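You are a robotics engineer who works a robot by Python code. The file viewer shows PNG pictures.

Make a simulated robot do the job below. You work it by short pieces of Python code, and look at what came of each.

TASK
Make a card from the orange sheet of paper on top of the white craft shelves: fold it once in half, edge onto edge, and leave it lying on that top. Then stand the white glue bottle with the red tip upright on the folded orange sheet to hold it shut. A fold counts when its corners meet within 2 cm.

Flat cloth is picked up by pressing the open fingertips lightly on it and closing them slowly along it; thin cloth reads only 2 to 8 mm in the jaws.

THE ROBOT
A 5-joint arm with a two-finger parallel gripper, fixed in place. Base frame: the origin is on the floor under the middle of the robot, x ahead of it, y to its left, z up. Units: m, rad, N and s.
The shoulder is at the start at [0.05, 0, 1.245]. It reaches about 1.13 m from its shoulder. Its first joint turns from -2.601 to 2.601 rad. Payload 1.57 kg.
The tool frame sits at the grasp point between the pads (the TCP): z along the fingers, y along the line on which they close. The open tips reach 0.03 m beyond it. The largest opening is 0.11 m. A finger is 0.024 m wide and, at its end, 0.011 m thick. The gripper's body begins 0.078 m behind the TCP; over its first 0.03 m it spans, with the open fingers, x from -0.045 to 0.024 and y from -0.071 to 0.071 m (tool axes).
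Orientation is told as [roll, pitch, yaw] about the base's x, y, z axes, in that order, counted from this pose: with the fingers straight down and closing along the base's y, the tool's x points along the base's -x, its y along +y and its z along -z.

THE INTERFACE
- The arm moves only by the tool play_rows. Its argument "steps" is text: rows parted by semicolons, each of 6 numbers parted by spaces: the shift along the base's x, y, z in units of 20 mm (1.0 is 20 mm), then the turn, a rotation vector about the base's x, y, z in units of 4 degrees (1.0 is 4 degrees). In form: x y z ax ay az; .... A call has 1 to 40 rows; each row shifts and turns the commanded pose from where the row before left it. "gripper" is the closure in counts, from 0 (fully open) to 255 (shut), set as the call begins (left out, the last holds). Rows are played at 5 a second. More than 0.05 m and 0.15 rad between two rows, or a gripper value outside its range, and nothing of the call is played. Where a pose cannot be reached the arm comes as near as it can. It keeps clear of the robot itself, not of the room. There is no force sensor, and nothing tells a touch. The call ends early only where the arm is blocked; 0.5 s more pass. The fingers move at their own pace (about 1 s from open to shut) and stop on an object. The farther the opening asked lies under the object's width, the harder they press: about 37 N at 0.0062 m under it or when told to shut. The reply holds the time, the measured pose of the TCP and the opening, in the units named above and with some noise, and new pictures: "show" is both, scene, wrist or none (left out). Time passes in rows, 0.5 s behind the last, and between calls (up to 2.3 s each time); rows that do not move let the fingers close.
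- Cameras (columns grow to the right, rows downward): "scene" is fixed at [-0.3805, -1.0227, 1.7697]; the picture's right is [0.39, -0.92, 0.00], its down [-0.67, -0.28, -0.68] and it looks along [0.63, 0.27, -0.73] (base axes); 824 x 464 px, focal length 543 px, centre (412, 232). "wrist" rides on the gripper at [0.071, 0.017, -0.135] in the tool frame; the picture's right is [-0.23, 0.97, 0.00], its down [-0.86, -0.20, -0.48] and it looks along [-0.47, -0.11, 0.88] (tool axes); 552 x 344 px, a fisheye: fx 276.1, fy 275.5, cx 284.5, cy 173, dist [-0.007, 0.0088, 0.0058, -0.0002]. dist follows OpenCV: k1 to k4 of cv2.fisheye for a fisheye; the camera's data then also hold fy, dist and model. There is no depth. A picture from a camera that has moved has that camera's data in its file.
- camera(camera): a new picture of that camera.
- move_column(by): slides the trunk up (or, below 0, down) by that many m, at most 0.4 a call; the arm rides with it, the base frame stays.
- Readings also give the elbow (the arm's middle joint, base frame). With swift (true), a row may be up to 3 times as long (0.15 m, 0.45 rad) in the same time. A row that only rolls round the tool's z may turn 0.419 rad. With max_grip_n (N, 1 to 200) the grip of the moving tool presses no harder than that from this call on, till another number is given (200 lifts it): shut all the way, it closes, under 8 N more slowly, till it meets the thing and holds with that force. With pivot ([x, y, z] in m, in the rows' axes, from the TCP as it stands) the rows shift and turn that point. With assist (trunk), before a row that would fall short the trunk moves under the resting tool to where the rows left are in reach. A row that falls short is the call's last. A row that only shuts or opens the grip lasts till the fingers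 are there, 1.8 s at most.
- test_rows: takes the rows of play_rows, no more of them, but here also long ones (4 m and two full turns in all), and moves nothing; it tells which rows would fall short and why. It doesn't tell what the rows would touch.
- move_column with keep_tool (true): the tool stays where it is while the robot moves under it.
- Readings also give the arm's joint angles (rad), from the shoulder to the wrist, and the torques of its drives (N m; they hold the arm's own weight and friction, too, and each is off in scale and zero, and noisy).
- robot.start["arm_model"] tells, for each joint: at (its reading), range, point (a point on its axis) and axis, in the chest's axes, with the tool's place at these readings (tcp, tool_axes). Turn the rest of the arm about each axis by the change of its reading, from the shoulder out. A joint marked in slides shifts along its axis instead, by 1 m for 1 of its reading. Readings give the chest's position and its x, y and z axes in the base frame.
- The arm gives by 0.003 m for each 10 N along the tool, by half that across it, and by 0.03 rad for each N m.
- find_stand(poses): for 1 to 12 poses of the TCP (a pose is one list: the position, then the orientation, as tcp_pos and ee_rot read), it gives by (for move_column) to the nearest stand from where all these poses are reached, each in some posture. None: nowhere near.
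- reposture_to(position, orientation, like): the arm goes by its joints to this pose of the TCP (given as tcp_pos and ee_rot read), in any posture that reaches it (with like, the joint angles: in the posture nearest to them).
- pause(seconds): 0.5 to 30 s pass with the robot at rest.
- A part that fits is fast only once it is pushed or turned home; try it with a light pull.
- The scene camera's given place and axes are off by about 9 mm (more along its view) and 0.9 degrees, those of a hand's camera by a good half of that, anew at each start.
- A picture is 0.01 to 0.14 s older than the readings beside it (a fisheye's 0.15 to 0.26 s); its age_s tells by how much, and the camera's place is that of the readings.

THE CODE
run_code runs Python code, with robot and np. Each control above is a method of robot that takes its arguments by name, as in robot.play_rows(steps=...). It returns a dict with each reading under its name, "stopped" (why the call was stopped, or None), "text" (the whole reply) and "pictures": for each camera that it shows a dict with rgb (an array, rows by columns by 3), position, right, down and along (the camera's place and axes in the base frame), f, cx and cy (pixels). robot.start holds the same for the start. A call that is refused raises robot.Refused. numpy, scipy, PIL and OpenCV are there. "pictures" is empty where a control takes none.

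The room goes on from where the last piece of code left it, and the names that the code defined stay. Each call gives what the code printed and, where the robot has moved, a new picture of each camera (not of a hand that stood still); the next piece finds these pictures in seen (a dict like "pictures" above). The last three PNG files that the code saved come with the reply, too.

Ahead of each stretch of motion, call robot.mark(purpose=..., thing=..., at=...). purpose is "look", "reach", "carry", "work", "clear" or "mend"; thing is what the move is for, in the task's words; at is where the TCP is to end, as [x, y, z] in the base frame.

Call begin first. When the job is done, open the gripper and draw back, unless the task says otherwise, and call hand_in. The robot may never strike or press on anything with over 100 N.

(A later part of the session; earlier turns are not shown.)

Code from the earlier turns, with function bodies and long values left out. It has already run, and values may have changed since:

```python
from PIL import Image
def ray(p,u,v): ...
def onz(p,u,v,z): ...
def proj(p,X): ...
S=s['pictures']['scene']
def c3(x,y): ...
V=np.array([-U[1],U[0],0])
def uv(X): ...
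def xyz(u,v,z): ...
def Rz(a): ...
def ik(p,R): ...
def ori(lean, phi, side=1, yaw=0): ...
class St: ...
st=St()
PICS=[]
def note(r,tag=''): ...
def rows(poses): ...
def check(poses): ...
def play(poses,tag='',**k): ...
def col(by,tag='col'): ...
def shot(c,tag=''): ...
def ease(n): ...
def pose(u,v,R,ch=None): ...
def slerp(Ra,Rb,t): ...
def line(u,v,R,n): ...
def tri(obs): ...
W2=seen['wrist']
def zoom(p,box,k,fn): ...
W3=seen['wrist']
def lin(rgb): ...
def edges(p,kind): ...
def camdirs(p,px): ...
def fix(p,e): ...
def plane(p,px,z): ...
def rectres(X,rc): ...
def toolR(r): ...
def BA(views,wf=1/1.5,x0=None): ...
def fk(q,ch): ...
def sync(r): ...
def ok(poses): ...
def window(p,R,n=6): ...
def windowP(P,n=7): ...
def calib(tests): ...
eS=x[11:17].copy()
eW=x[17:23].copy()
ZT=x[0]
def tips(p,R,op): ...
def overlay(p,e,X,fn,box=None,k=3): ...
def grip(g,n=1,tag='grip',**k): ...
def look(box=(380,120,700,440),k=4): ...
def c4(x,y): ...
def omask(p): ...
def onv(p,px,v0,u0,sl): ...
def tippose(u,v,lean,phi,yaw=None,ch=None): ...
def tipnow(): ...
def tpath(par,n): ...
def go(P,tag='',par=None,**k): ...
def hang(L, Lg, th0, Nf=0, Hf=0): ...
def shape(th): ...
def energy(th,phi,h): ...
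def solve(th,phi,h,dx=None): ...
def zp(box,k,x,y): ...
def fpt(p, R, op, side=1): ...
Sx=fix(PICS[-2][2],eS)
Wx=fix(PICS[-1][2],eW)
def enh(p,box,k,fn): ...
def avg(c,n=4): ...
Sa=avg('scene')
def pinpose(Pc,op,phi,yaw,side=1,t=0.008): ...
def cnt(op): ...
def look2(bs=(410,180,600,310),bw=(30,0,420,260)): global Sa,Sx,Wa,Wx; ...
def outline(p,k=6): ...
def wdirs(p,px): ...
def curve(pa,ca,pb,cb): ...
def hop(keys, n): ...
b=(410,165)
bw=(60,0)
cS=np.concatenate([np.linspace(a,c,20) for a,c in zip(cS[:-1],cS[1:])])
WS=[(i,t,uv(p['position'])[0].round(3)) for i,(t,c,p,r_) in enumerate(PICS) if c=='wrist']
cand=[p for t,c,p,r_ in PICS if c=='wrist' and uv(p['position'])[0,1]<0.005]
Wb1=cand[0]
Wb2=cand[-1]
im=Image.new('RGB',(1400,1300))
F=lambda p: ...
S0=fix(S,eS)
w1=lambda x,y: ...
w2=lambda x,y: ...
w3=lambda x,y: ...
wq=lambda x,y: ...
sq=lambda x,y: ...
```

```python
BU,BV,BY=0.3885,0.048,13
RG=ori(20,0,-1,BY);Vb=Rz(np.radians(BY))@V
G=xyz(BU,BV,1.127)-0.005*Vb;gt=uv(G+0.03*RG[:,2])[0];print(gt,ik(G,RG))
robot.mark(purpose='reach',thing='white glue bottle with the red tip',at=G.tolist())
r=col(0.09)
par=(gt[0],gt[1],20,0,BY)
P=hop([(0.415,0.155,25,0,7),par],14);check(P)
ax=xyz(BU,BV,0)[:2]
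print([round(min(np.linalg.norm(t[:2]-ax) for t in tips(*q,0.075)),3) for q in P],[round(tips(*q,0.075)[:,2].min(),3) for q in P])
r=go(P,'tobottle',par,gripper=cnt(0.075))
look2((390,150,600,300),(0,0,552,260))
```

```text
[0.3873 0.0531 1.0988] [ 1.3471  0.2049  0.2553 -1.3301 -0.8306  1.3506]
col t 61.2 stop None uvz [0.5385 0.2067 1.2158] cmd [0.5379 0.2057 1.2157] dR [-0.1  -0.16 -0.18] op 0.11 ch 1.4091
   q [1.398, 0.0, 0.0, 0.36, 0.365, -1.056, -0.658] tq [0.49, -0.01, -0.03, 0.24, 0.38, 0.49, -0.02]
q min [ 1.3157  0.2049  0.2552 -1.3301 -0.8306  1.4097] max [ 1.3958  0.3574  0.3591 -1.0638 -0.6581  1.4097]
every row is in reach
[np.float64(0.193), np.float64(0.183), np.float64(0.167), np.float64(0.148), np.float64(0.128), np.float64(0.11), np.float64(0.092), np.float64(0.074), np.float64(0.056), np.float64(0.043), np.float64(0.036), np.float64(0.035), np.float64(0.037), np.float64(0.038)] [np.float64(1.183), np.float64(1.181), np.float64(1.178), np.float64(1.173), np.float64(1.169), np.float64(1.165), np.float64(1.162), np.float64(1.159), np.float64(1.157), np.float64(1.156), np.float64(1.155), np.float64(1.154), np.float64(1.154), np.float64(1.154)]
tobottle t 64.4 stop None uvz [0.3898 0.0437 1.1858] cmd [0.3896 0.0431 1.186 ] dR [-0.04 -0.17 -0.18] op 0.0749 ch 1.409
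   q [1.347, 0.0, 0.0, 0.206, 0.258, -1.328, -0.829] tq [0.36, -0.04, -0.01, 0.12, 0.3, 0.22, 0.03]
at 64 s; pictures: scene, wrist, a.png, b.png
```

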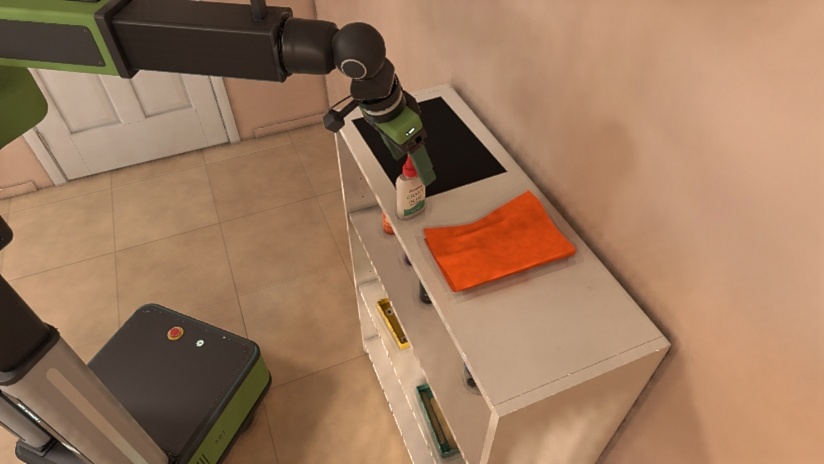

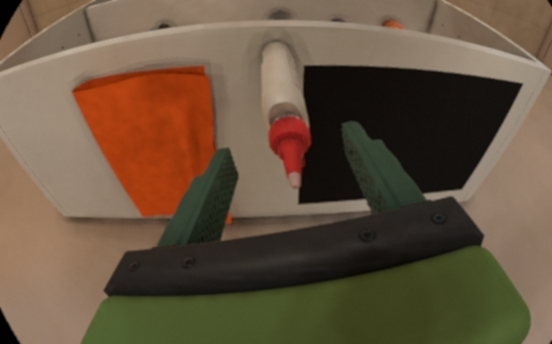

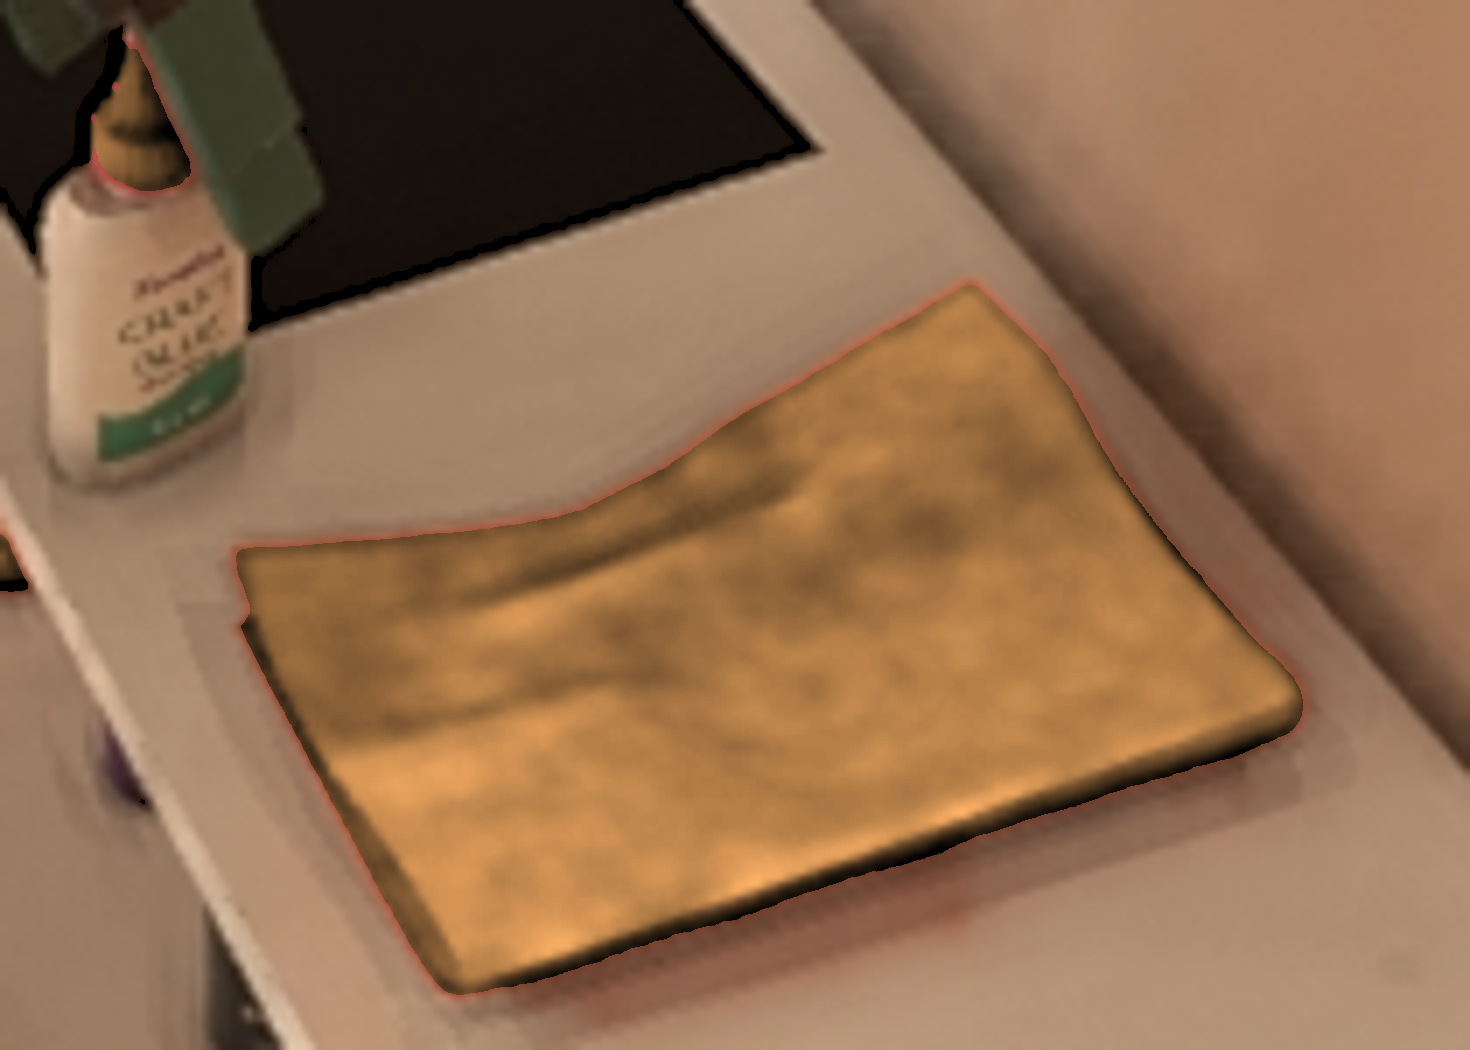

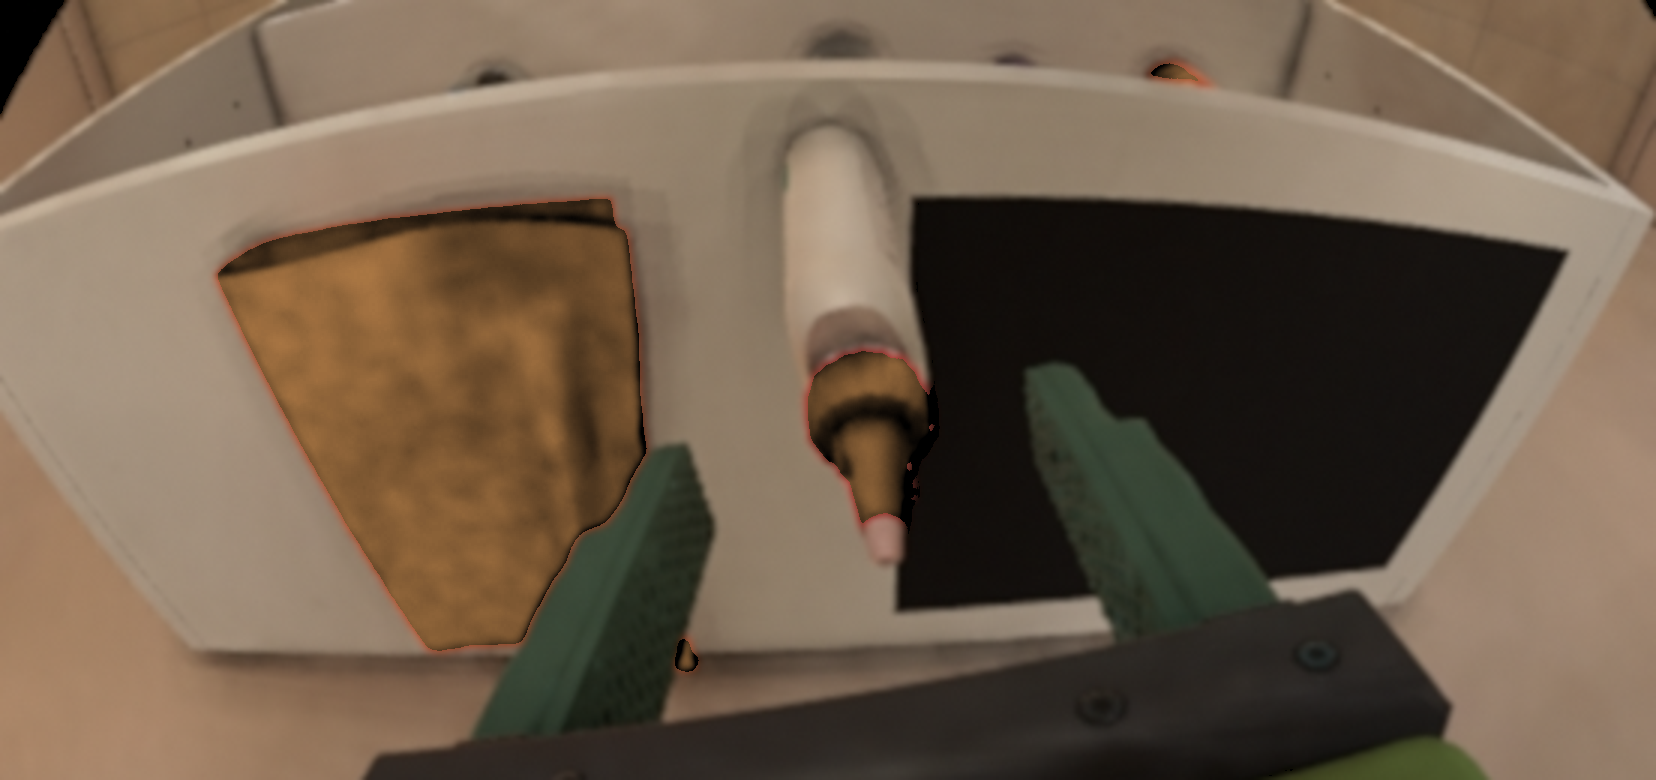

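```python
b=(390,150);bw=(0,0)
for nm,a,w in [('A',(236,549),(628,228)),('D',(241,626),(611,199)),('B',(972,280),(697,668)),('ff',(460,993),(217,274)),('fb',(1300,700),(432,650))]:
    X,e=tri([(Sx,*zp(b,7,*a)),(Wx,*zp(bw,3,*w))]);print(nm,uv(X),np.round(e,4))
print('tip px',proj(Wx,xyz(0.3878,0.0482,1.1923))*3)
r=col(G[2]-st.p[2])
r=grip(255,4,max_grip_n=12)
look2((340,110,600,300),(0,0,552,260))
```

```text
A [[0.4516 0.0437 1.0669]] [0.0018 0.0018]
D [[0.46   0.0419 1.0475]] [0.0013 0.0013]
B [[0.4563 0.2565 1.0859]] [0.0008 0.0008]
ff [[0.601  0.034  1.0693]] [0.0001 0.0001]
fb [[0.6015 0.2641 1.0666]] [0. 0.]
tip px [[880.1986 557.2982]]
col t 65.6 stop None uvz [0.3911 0.0438 1.127 ] cmd [0.3896 0.0431 1.127 ] dR [ 0.14 -0.08 -0.2 ] op 0.0749 ch 1.3513
   q [1.347, 0.0, 0.0, 0.206, 0.257, -1.332, -0.827] tq [0.4, -0.02, -0.03, -0.22, 0.39, 0.33, -0.03]
grip t 69.8 stop None uvz [0.3909 0.0438 1.127 ] cmd [0.3896 0.0431 1.127 ] dR [ 0.17 -0.03 -0.14] op 0.0284 ch 1.3515
   q [1.347, 0.0, 0.0, 0.206, 0.257, -1.333, -0.827] tq [0.7, -0.05, 0.0, -0.26, 0.19, 0.17, 0.0]
at 70 s; pictures: scene, wrist, a.png, b.png
```

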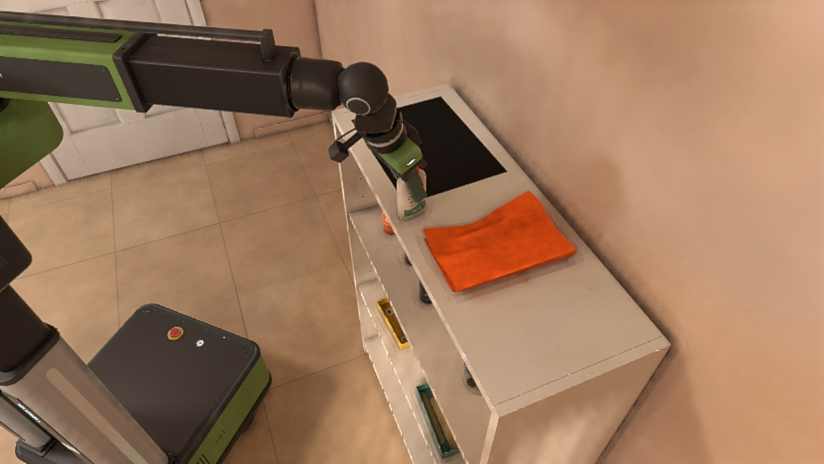

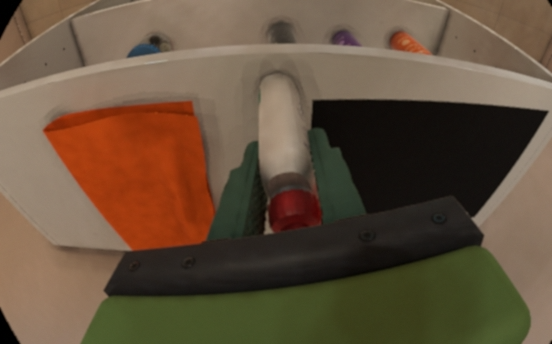

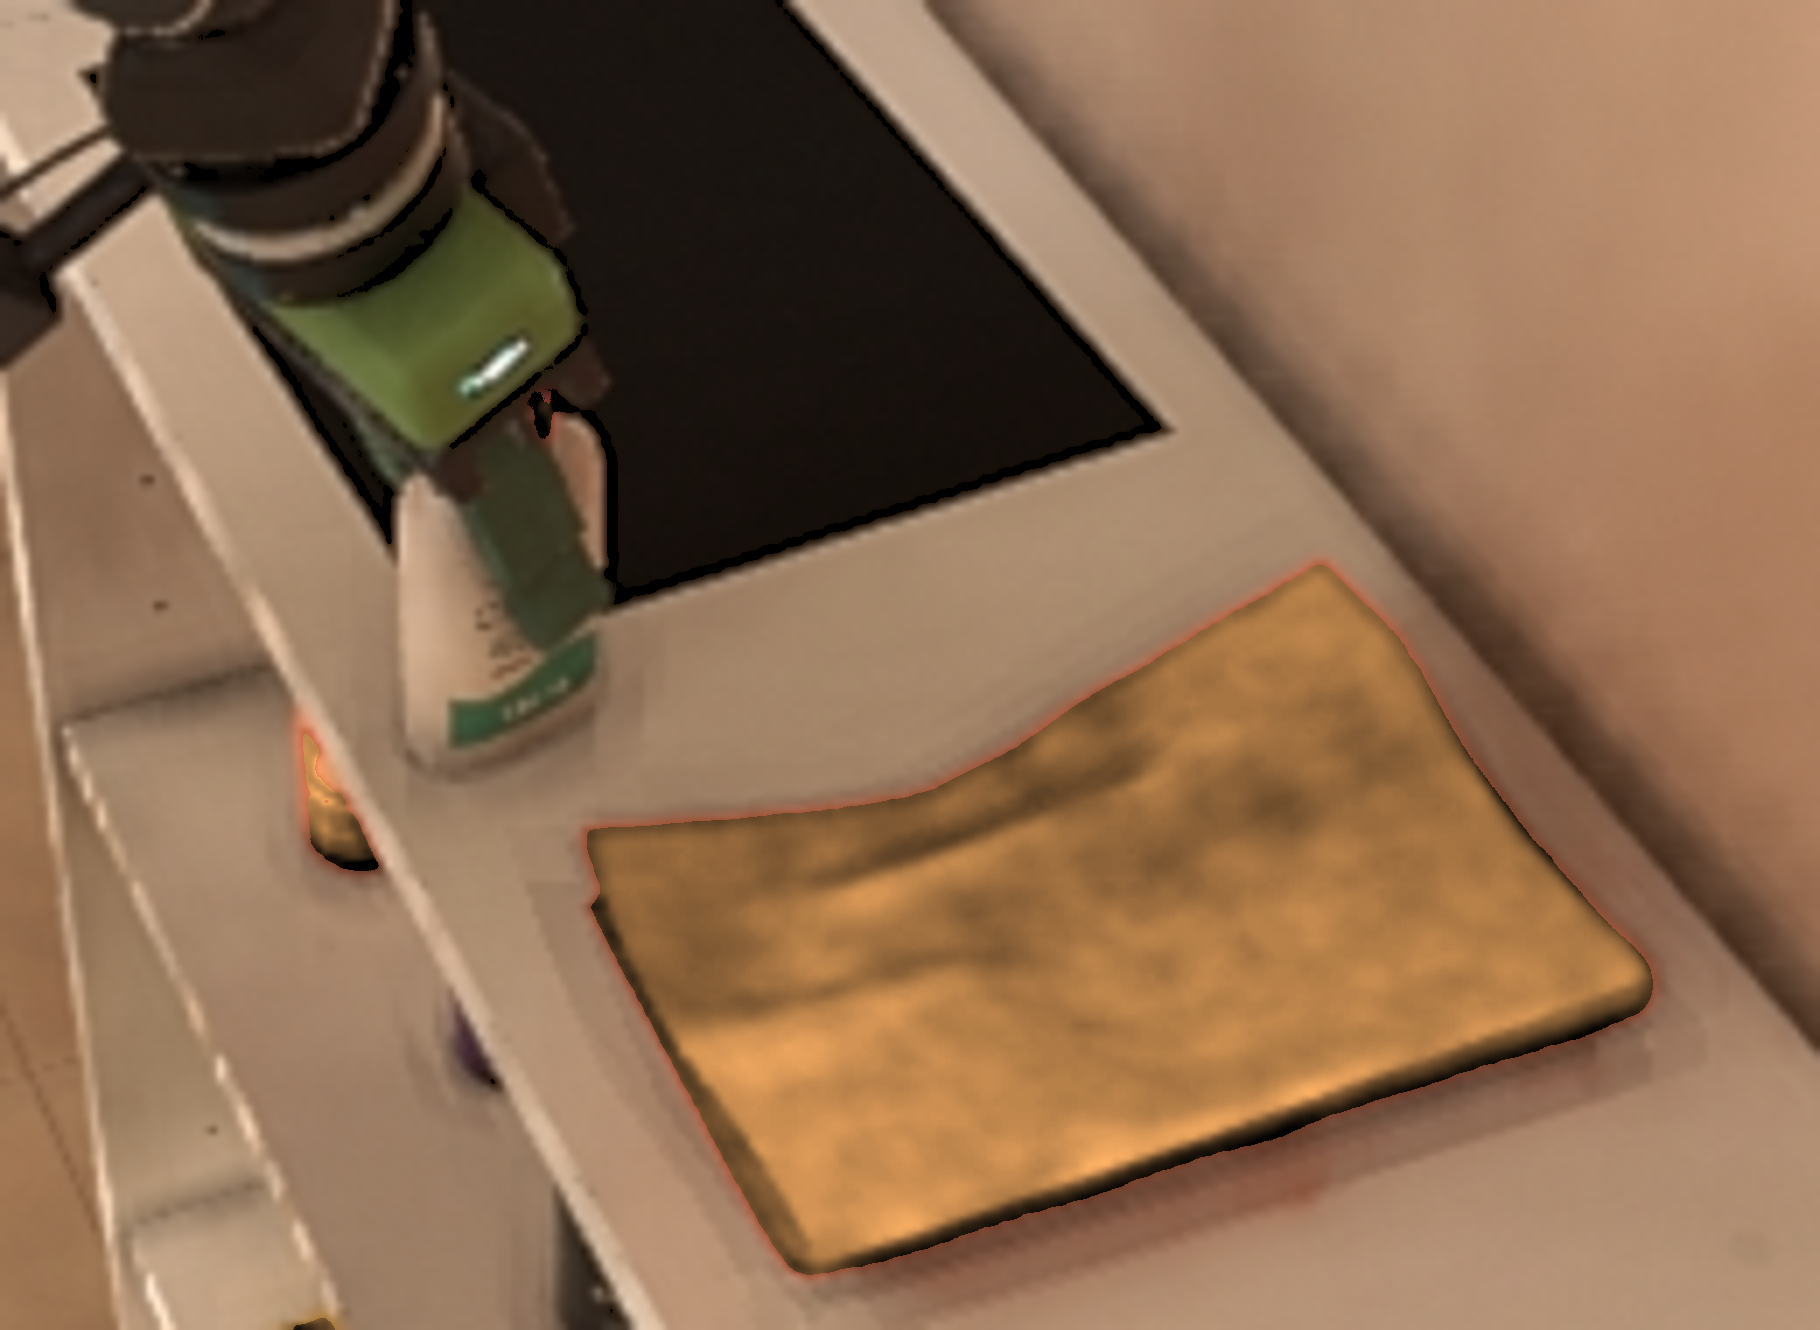

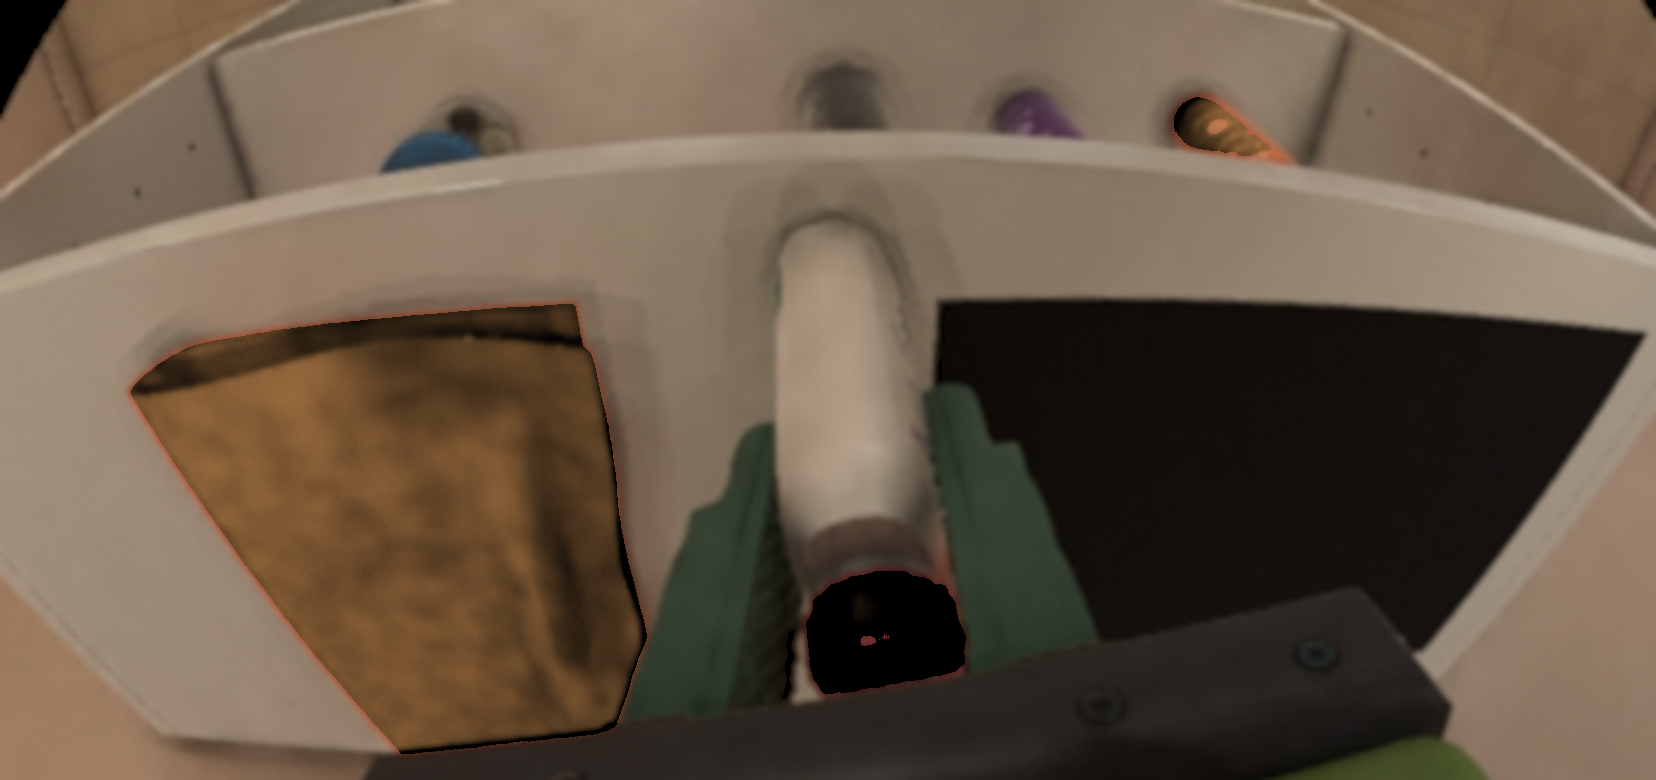

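```python
def bpar(u,v,yaw):
    R=ori(20,0,-1,yaw);g=xyz(u,v,0)-0.005*(Rz(np.radians(yaw))@V);t=uv(g+0.03*R[:,2])[0];return (t[0],t[1],20,0,yaw)
par=bpar(0.489,0.142,-1)
robot.mark(purpose='carry',thing='white glue bottle with the red tip',at=xyz(0.49,0.137,1.129).tolist())
r=col(0.04)
P=tpath(par,9);check(P)
r=go(P,'carry',par)
r=col(-0.031)
look2((410,150,600,300),(30,0,450,260))
```

```text
col t 70.8 stop None uvz [0.3908 0.044  1.1666] cmd [0.3896 0.0431 1.167 ] dR [ 0.17 -0.03 -0.14] op 0.0284 ch 1.3906
   q [1.347, 0.0, 0.0, 0.208, 0.255, -1.333, -0.827] tq [-0.5, 0.0, 0.02, 0.23, 0.38, 0.39, 0.02]
q min [ 1.3479  0.2084  0.1955 -1.3284 -0.824   1.3906] max [ 1.3673  0.3253  0.2537 -1.2798 -0.6042  1.3906]
every row is in reach
carry t 73.0 stop None uvz [0.4893 0.1374 1.167 ] cmd [0.4889 0.137  1.167 ] dR [ 0.32  0.09 -0.18] op 0.0284 ch 1.3907
   q [1.367, 0.0, 0.0, 0.326, 0.195, -1.283, -0.6] tq [0.43, -0.05, 0.0, 0.26, 0.25, 0.5, 0.03]
col t 73.9 stop None uvz [0.4883 0.1374 1.1359] cmd [0.4889 0.137  1.136 ] dR [ 0.19 -0.19 -0.02] op 0.0284 ch 1.3606
   q [1.367, 0.0, 0.0, 0.326, 0.197, -1.279, -0.602] tq [-0.35, -0.04, -0.01, -0.12, 0.29, 0.39, 0.0]
at 74 s; pictures: scene, wrist, a.png, b.png
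```

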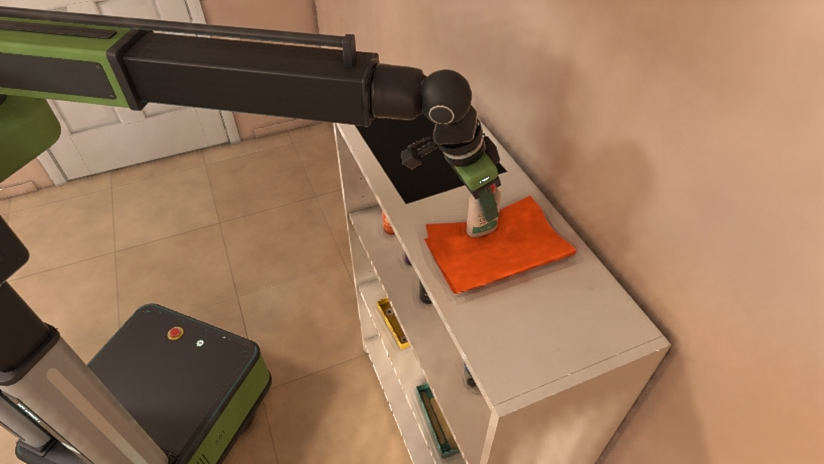

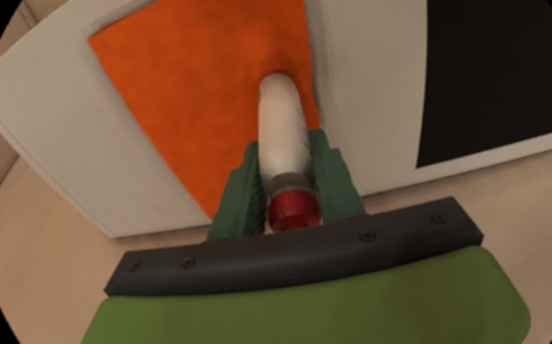

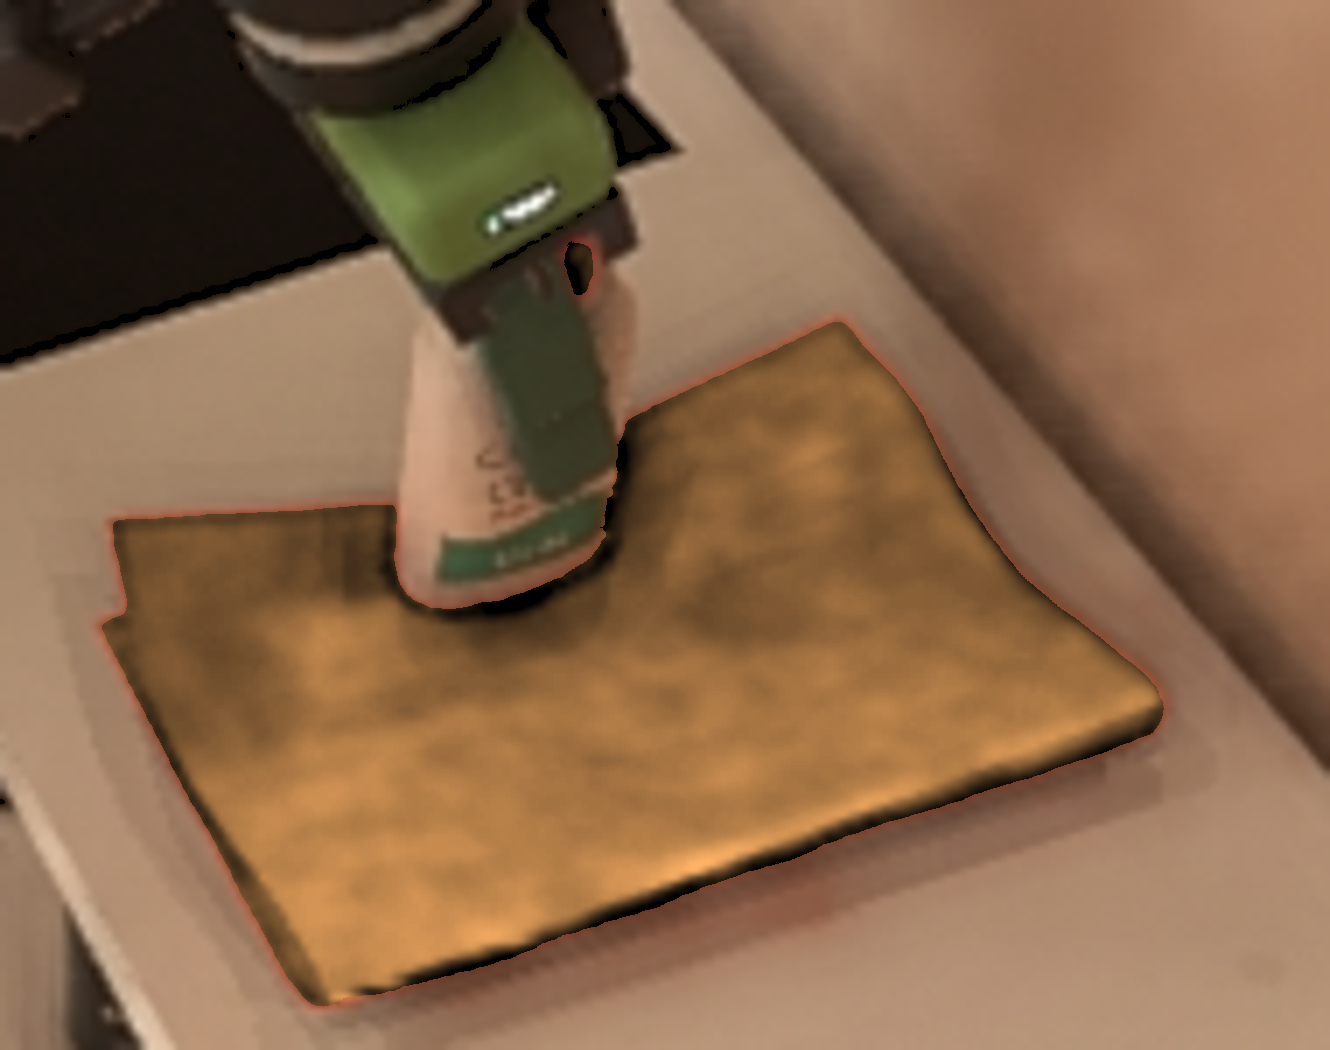

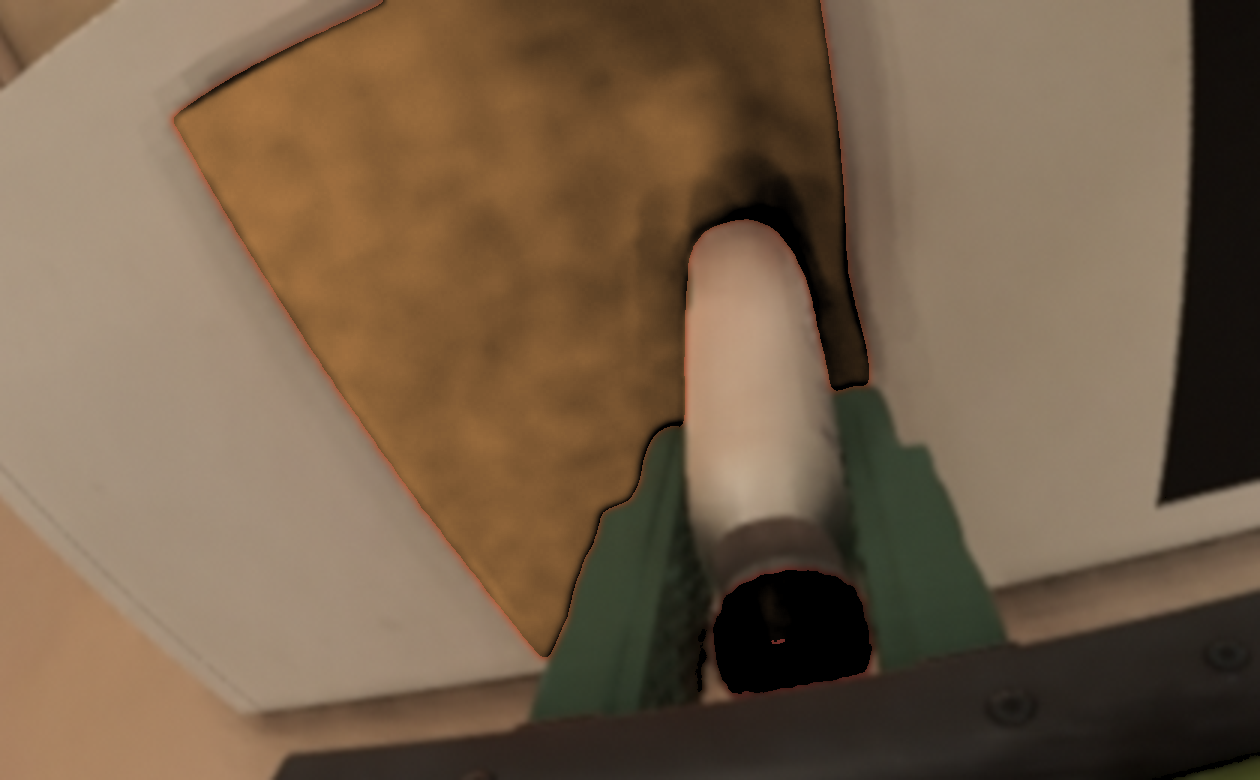

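```python
r=col(-0.007)
look2((410,150,600,300),(30,0,450,260))
```

```text
col t 74.8 stop None uvz [0.4894 0.1386 1.1297] cmd [0.4889 0.137  1.129 ] dR [ 0.12 -0.11 -0.06] op 0.0284 ch 1.3527
   q [1.367, 0.0, 0.0, 0.326, 0.197, -1.281, -0.602] tq [0.29, -0.01, -0.02, 0.05, 0.28, 0.37, 0.01]
at 75 s; pictures: scene, wrist, a.png, b.png
```

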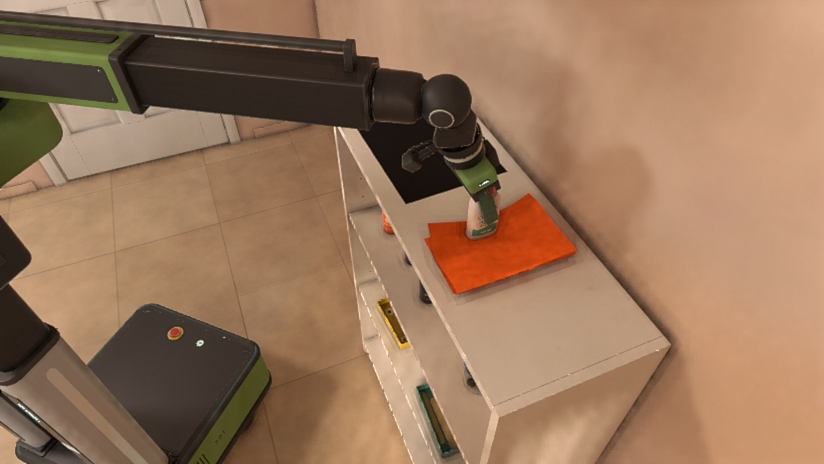

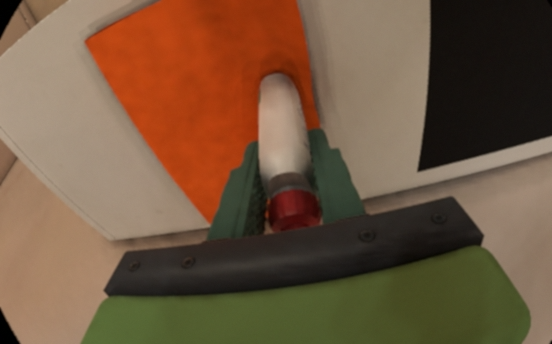

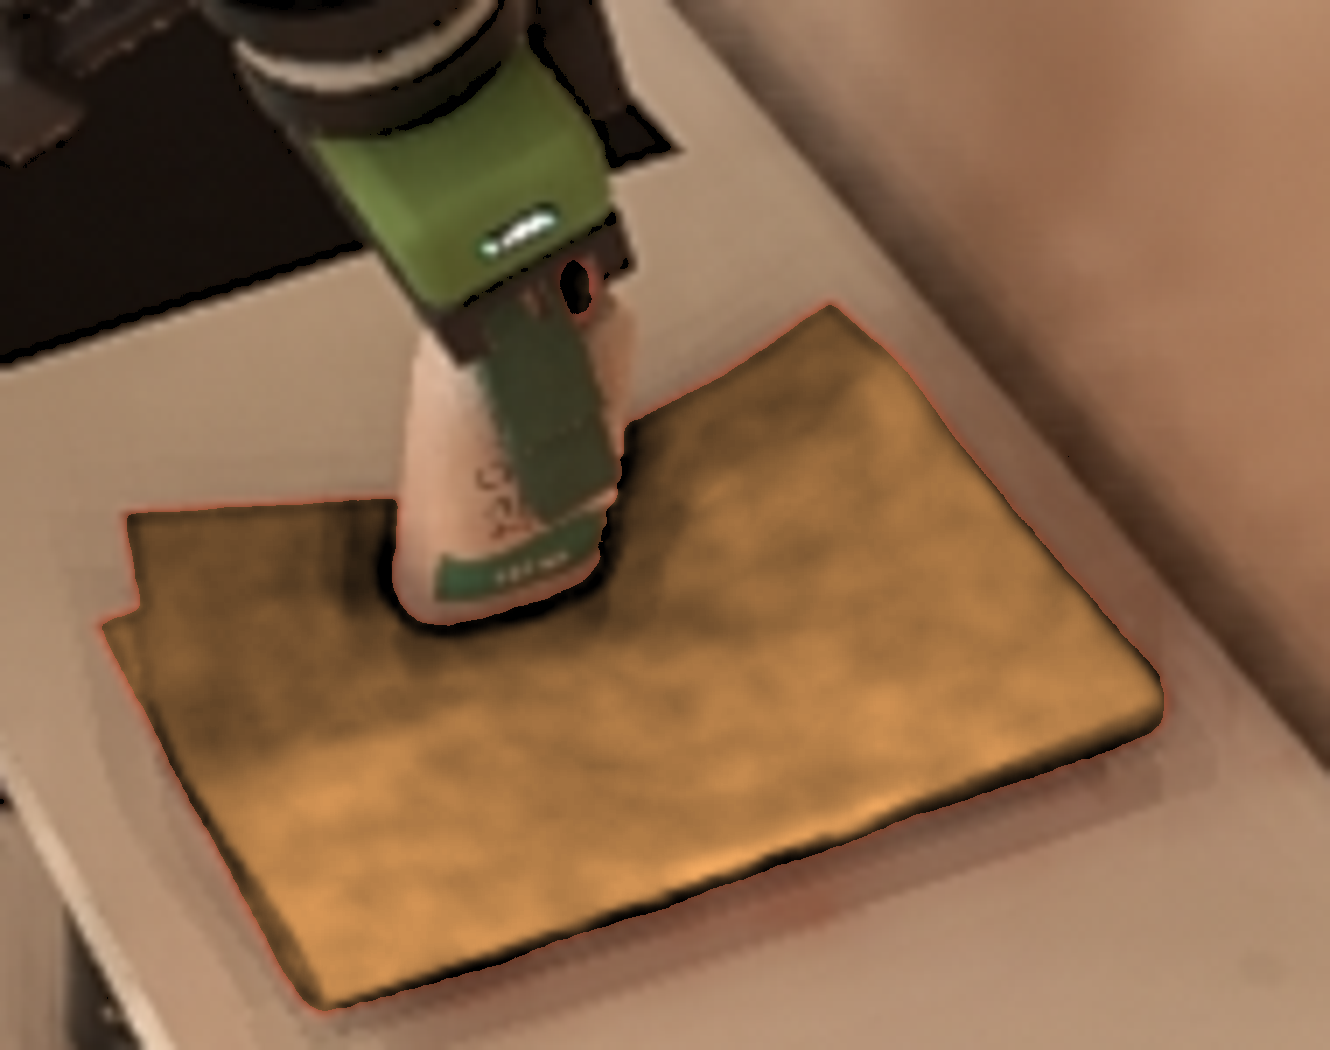

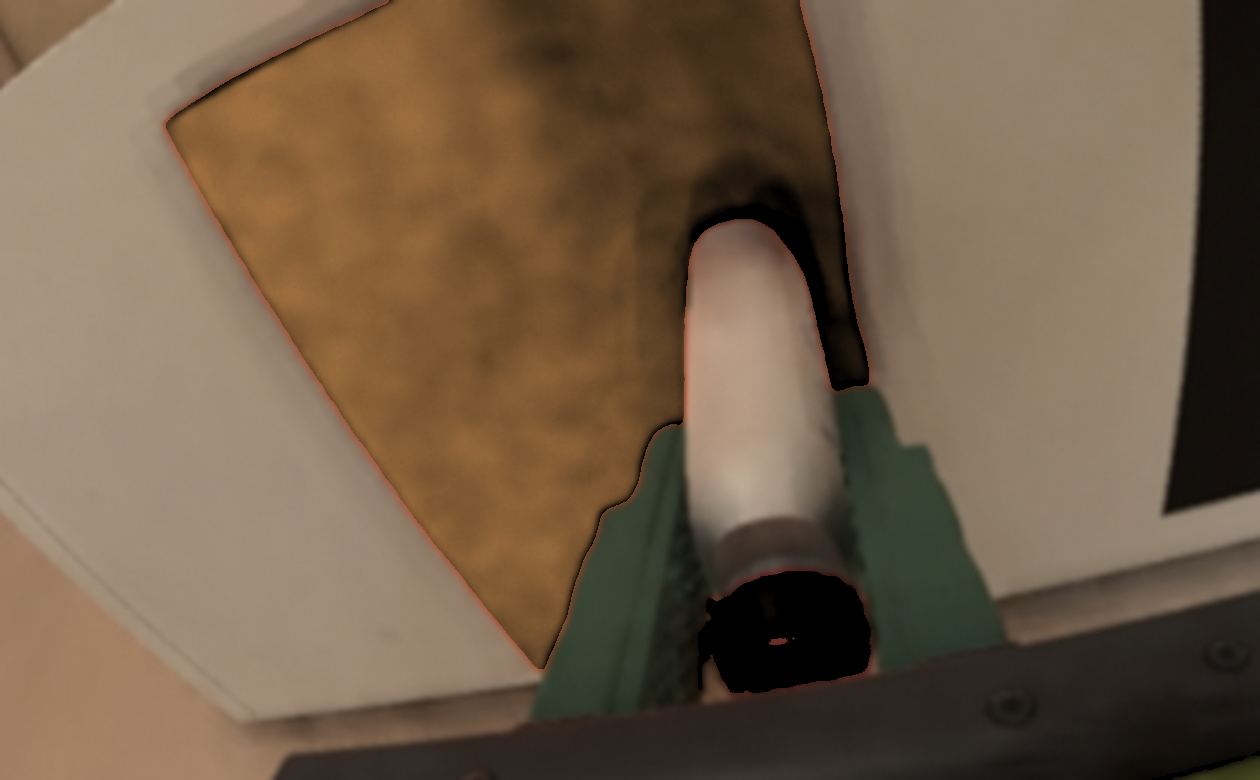

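```python
b=(410,150);bw=(30,0)
print('D',uv(plane(Sx,[zp(b,7,101,626)],ZT)[0]))
cS=np.array([zp(b,7,*q) for q in[(126,514),(250,508),(395,500),(500,470),(628,421),(725,372),(832,301)]])
cS=np.concatenate([np.linspace(a,c,20) for a,c in zip(cS[:-1],cS[1:])])
print(curve(Wx,np.array([zp(bw,3,*q) for q in[(802,5),(820,80),(835,160),(845,240),(856,310),(868,370)]]),Sx,cS))
for v in(0.046,0.05): print('A',onv(Sx,[zp(b,7,126,514)],v,0.45,0))
for v in(0.252,0.257,0.262): print('B',onv(Sx,[zp(b,7,832,301)],v,0.45,0))
zoom(Sa,(410,165,600,305),7,'a.png')
```

```text
D [[0.4617 0.0422 1.0503]]
[[297.       1.3333   0.4627   0.0578   1.0869]
 [303.      26.3333   0.4623   0.0756   1.08  ]
 [308.      53.       0.4623   0.0963   1.0729]
 [311.3333  79.6667   0.4635   0.1185   1.0672]
 [315.     103.       0.4642   0.1407   1.0646]
 [319.     123.       0.464    0.1611   1.064 ]]
A [[0.467 0.046 1.095]]
A [[0.4586 0.05   1.0854]]
B [[0.4636 0.252  1.0873]]
B [[0.4575 0.257  1.0803]]
B [[0.4515 0.262  1.0733]]
at 75 s; pictures: a.png
```

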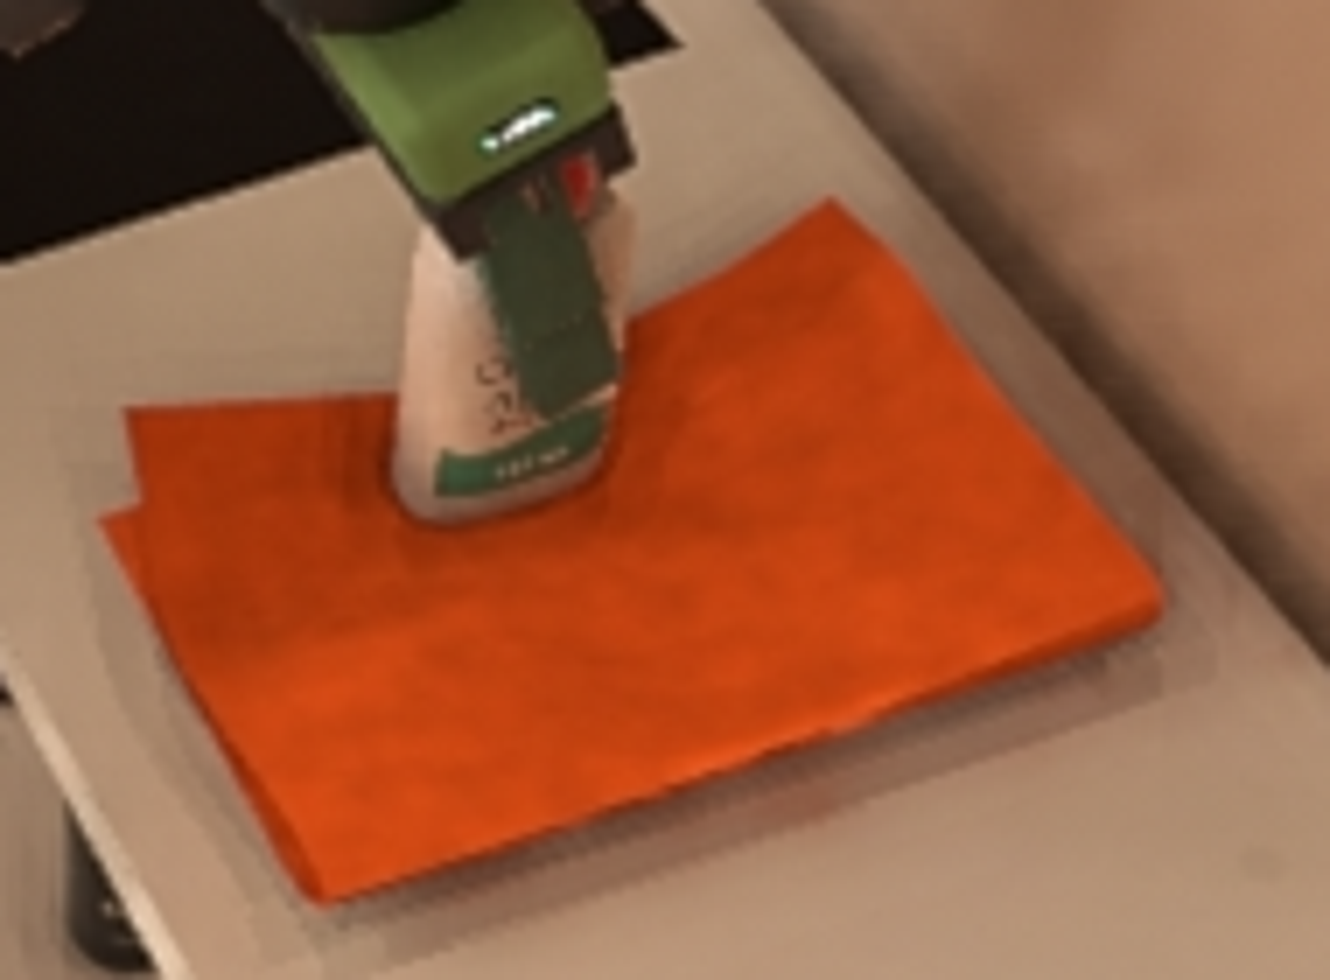

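```python
def shiftbottle(u,v,yaw=-1,up=0.026,down=None,n=4,lean=20):
    par=bpar(u,v,yaw);P=tpath(par,n);check(P)
    robot.mark(purpose='mend',thing='white glue bottle with the red tip',at=xyz(u,v-0.005,1.129).tolist())
    col(up);go(P,'shift',par);return col(1.129-st.p[2] if down is None else -down)
r=shiftbottle(0.523,0.160)
look2((410,150,600,300),(30,0,450,260))
```

```text
q min [ 1.3705  0.3303  0.1965 -1.2838 -0.6253  1.3526] max [ 1.388   0.3594  0.2016 -1.2804 -0.6074  1.3526]
every row is in reach
col t 75.8 stop None uvz [0.49   0.1379 1.1556] cmd [0.4889 0.137  1.155 ] dR [ 0.12 -0.11 -0.06] op 0.0284 ch 1.3791
   q [1.367, 0.0, 0.0, 0.326, 0.195, -1.281, -0.602] tq [-0.02, 0.0, 0.0, 0.19, 0.32, 0.39, 0.0]
shift t 76.4 stop None uvz [0.4899 0.138  1.1555] cmd [0.5229 0.155  1.129 ] dR [ 0.12 -0.11 -0.06] op 0.0284 ch 1.379
   q [1.367, 0.0, 0.0, 0.326, 0.197, -1.281, -0.602] tq [0.19, -0.02, -0.04, -0.12, 0.29, 0.41, 0.0]
["out of reach, approached as far as the arm can: row 1 (row 1: the arm can't take that pose from this posture; short by 0.025 m and 0.0 rad)"]
shift t 76.7 stop None uvz [0.4899 0.138  1.1555] cmd [0.5229 0.155  1.129 ] dR [ 0.12 -0.11 -0.06] op 0.0284 ch 1.379
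   q [1.367, 0.0, 0.0, 0.326, 0.197, -1.281, -0.602] tq [-0.1, -0.04, -0.01, -0.28, 0.32, 0.42, 0.0]
["out of reach, approached as far as the arm can: row 1 (row 1: the arm can't take that pose from this posture; short by 0.027 m and 0.0 rad)"]
shift t 77.0 stop None uvz [0.4899 0.138  1.1555] cmd [0.5229 0.155  1.129 ] dR [ 0.12 -0.11 -0.06] op 0.0284 ch 1.379
   q [1.367, 0.0, 0.0, 0.326, 0.197, -1.281, -0.602] tq [0.13, -0.02, -0.02, 0.25, 0.31, 0.39, 0.0]
["out of reach, approached as far as the arm can: row 1 (row 1: the arm can't take that pose from this posture; short by 0.026 m and 0.0 rad)"]
shift t 77.3 stop None uvz [0.4899 0.138  1.1555] cmd [0.5229 0.155  1.129 ] dR [ 0.12 -0.11 -0.06] op 0.0284 ch 1.379
   q [1.367, 0.0, 0.0, 0.326, 0.197, -1.281, -0.602] tq [-0.05, -0.02, 0.03, 0.25, 0.3, 0.41, 0.01]
["out of reach, approached as far as the arm can: row 1 (row 1: the arm can't take that pose from this posture; short by 0.026 m and 0.0 rad)"]
shift t 77.6 stop None uvz [0.4899 0.138  1.1555] cmd [0.5229 0.155  1.129 ] dR [ 0.12 -0.11 -0.06] op 0.0284 ch 1.379
   q [1.367, 0.0, 0.0, 0.326, 0.197, -1.281, -0.602] tq [-0.09, -0.03, -0.02, 0.29, 0.33, 0.42, 0.0]
["out of reach, approached as far as the arm can: row 1 (row 1: the arm can't take that pose from this posture; short by 0.026 m and 0.0 rad)"]
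shift t 78.1 stop None uvz [0.4912 0.1377 1.1546] cmd [0.5229 0.155  1.129 ] dR [ 0.28  0.05 -0.06] op 0.0284 ch 1.379
   q [1.368, 0.0, 0.0, 0.328, 0.195, -1.281, -0.604] tq [0.4, -0.05, 0.0, 0.2, 0.33, 0.36, -0.04]
["out of reach, approached as far as the arm can: row 1 (row 1: the arm can't take that pose from this posture; short by 0.027 m and 0.0 rad)"]
col t 79.0 stop None uvz [0.4911 0.1379 1.1285] cmd [0.491  0.1382 1.129 ] dR [-0.17 -0.12 -0.11] op 0.0284 ch 1.3515
   q [1.368, 0.0, 0.0, 0.328, 0.197, -1.281, -0.602] tq [0.57, -0.06, 0.01, 0.36, 0.36, 0.41, -0.04]
at 79 s; pictures: scene, wrist, a.png, b.png
```

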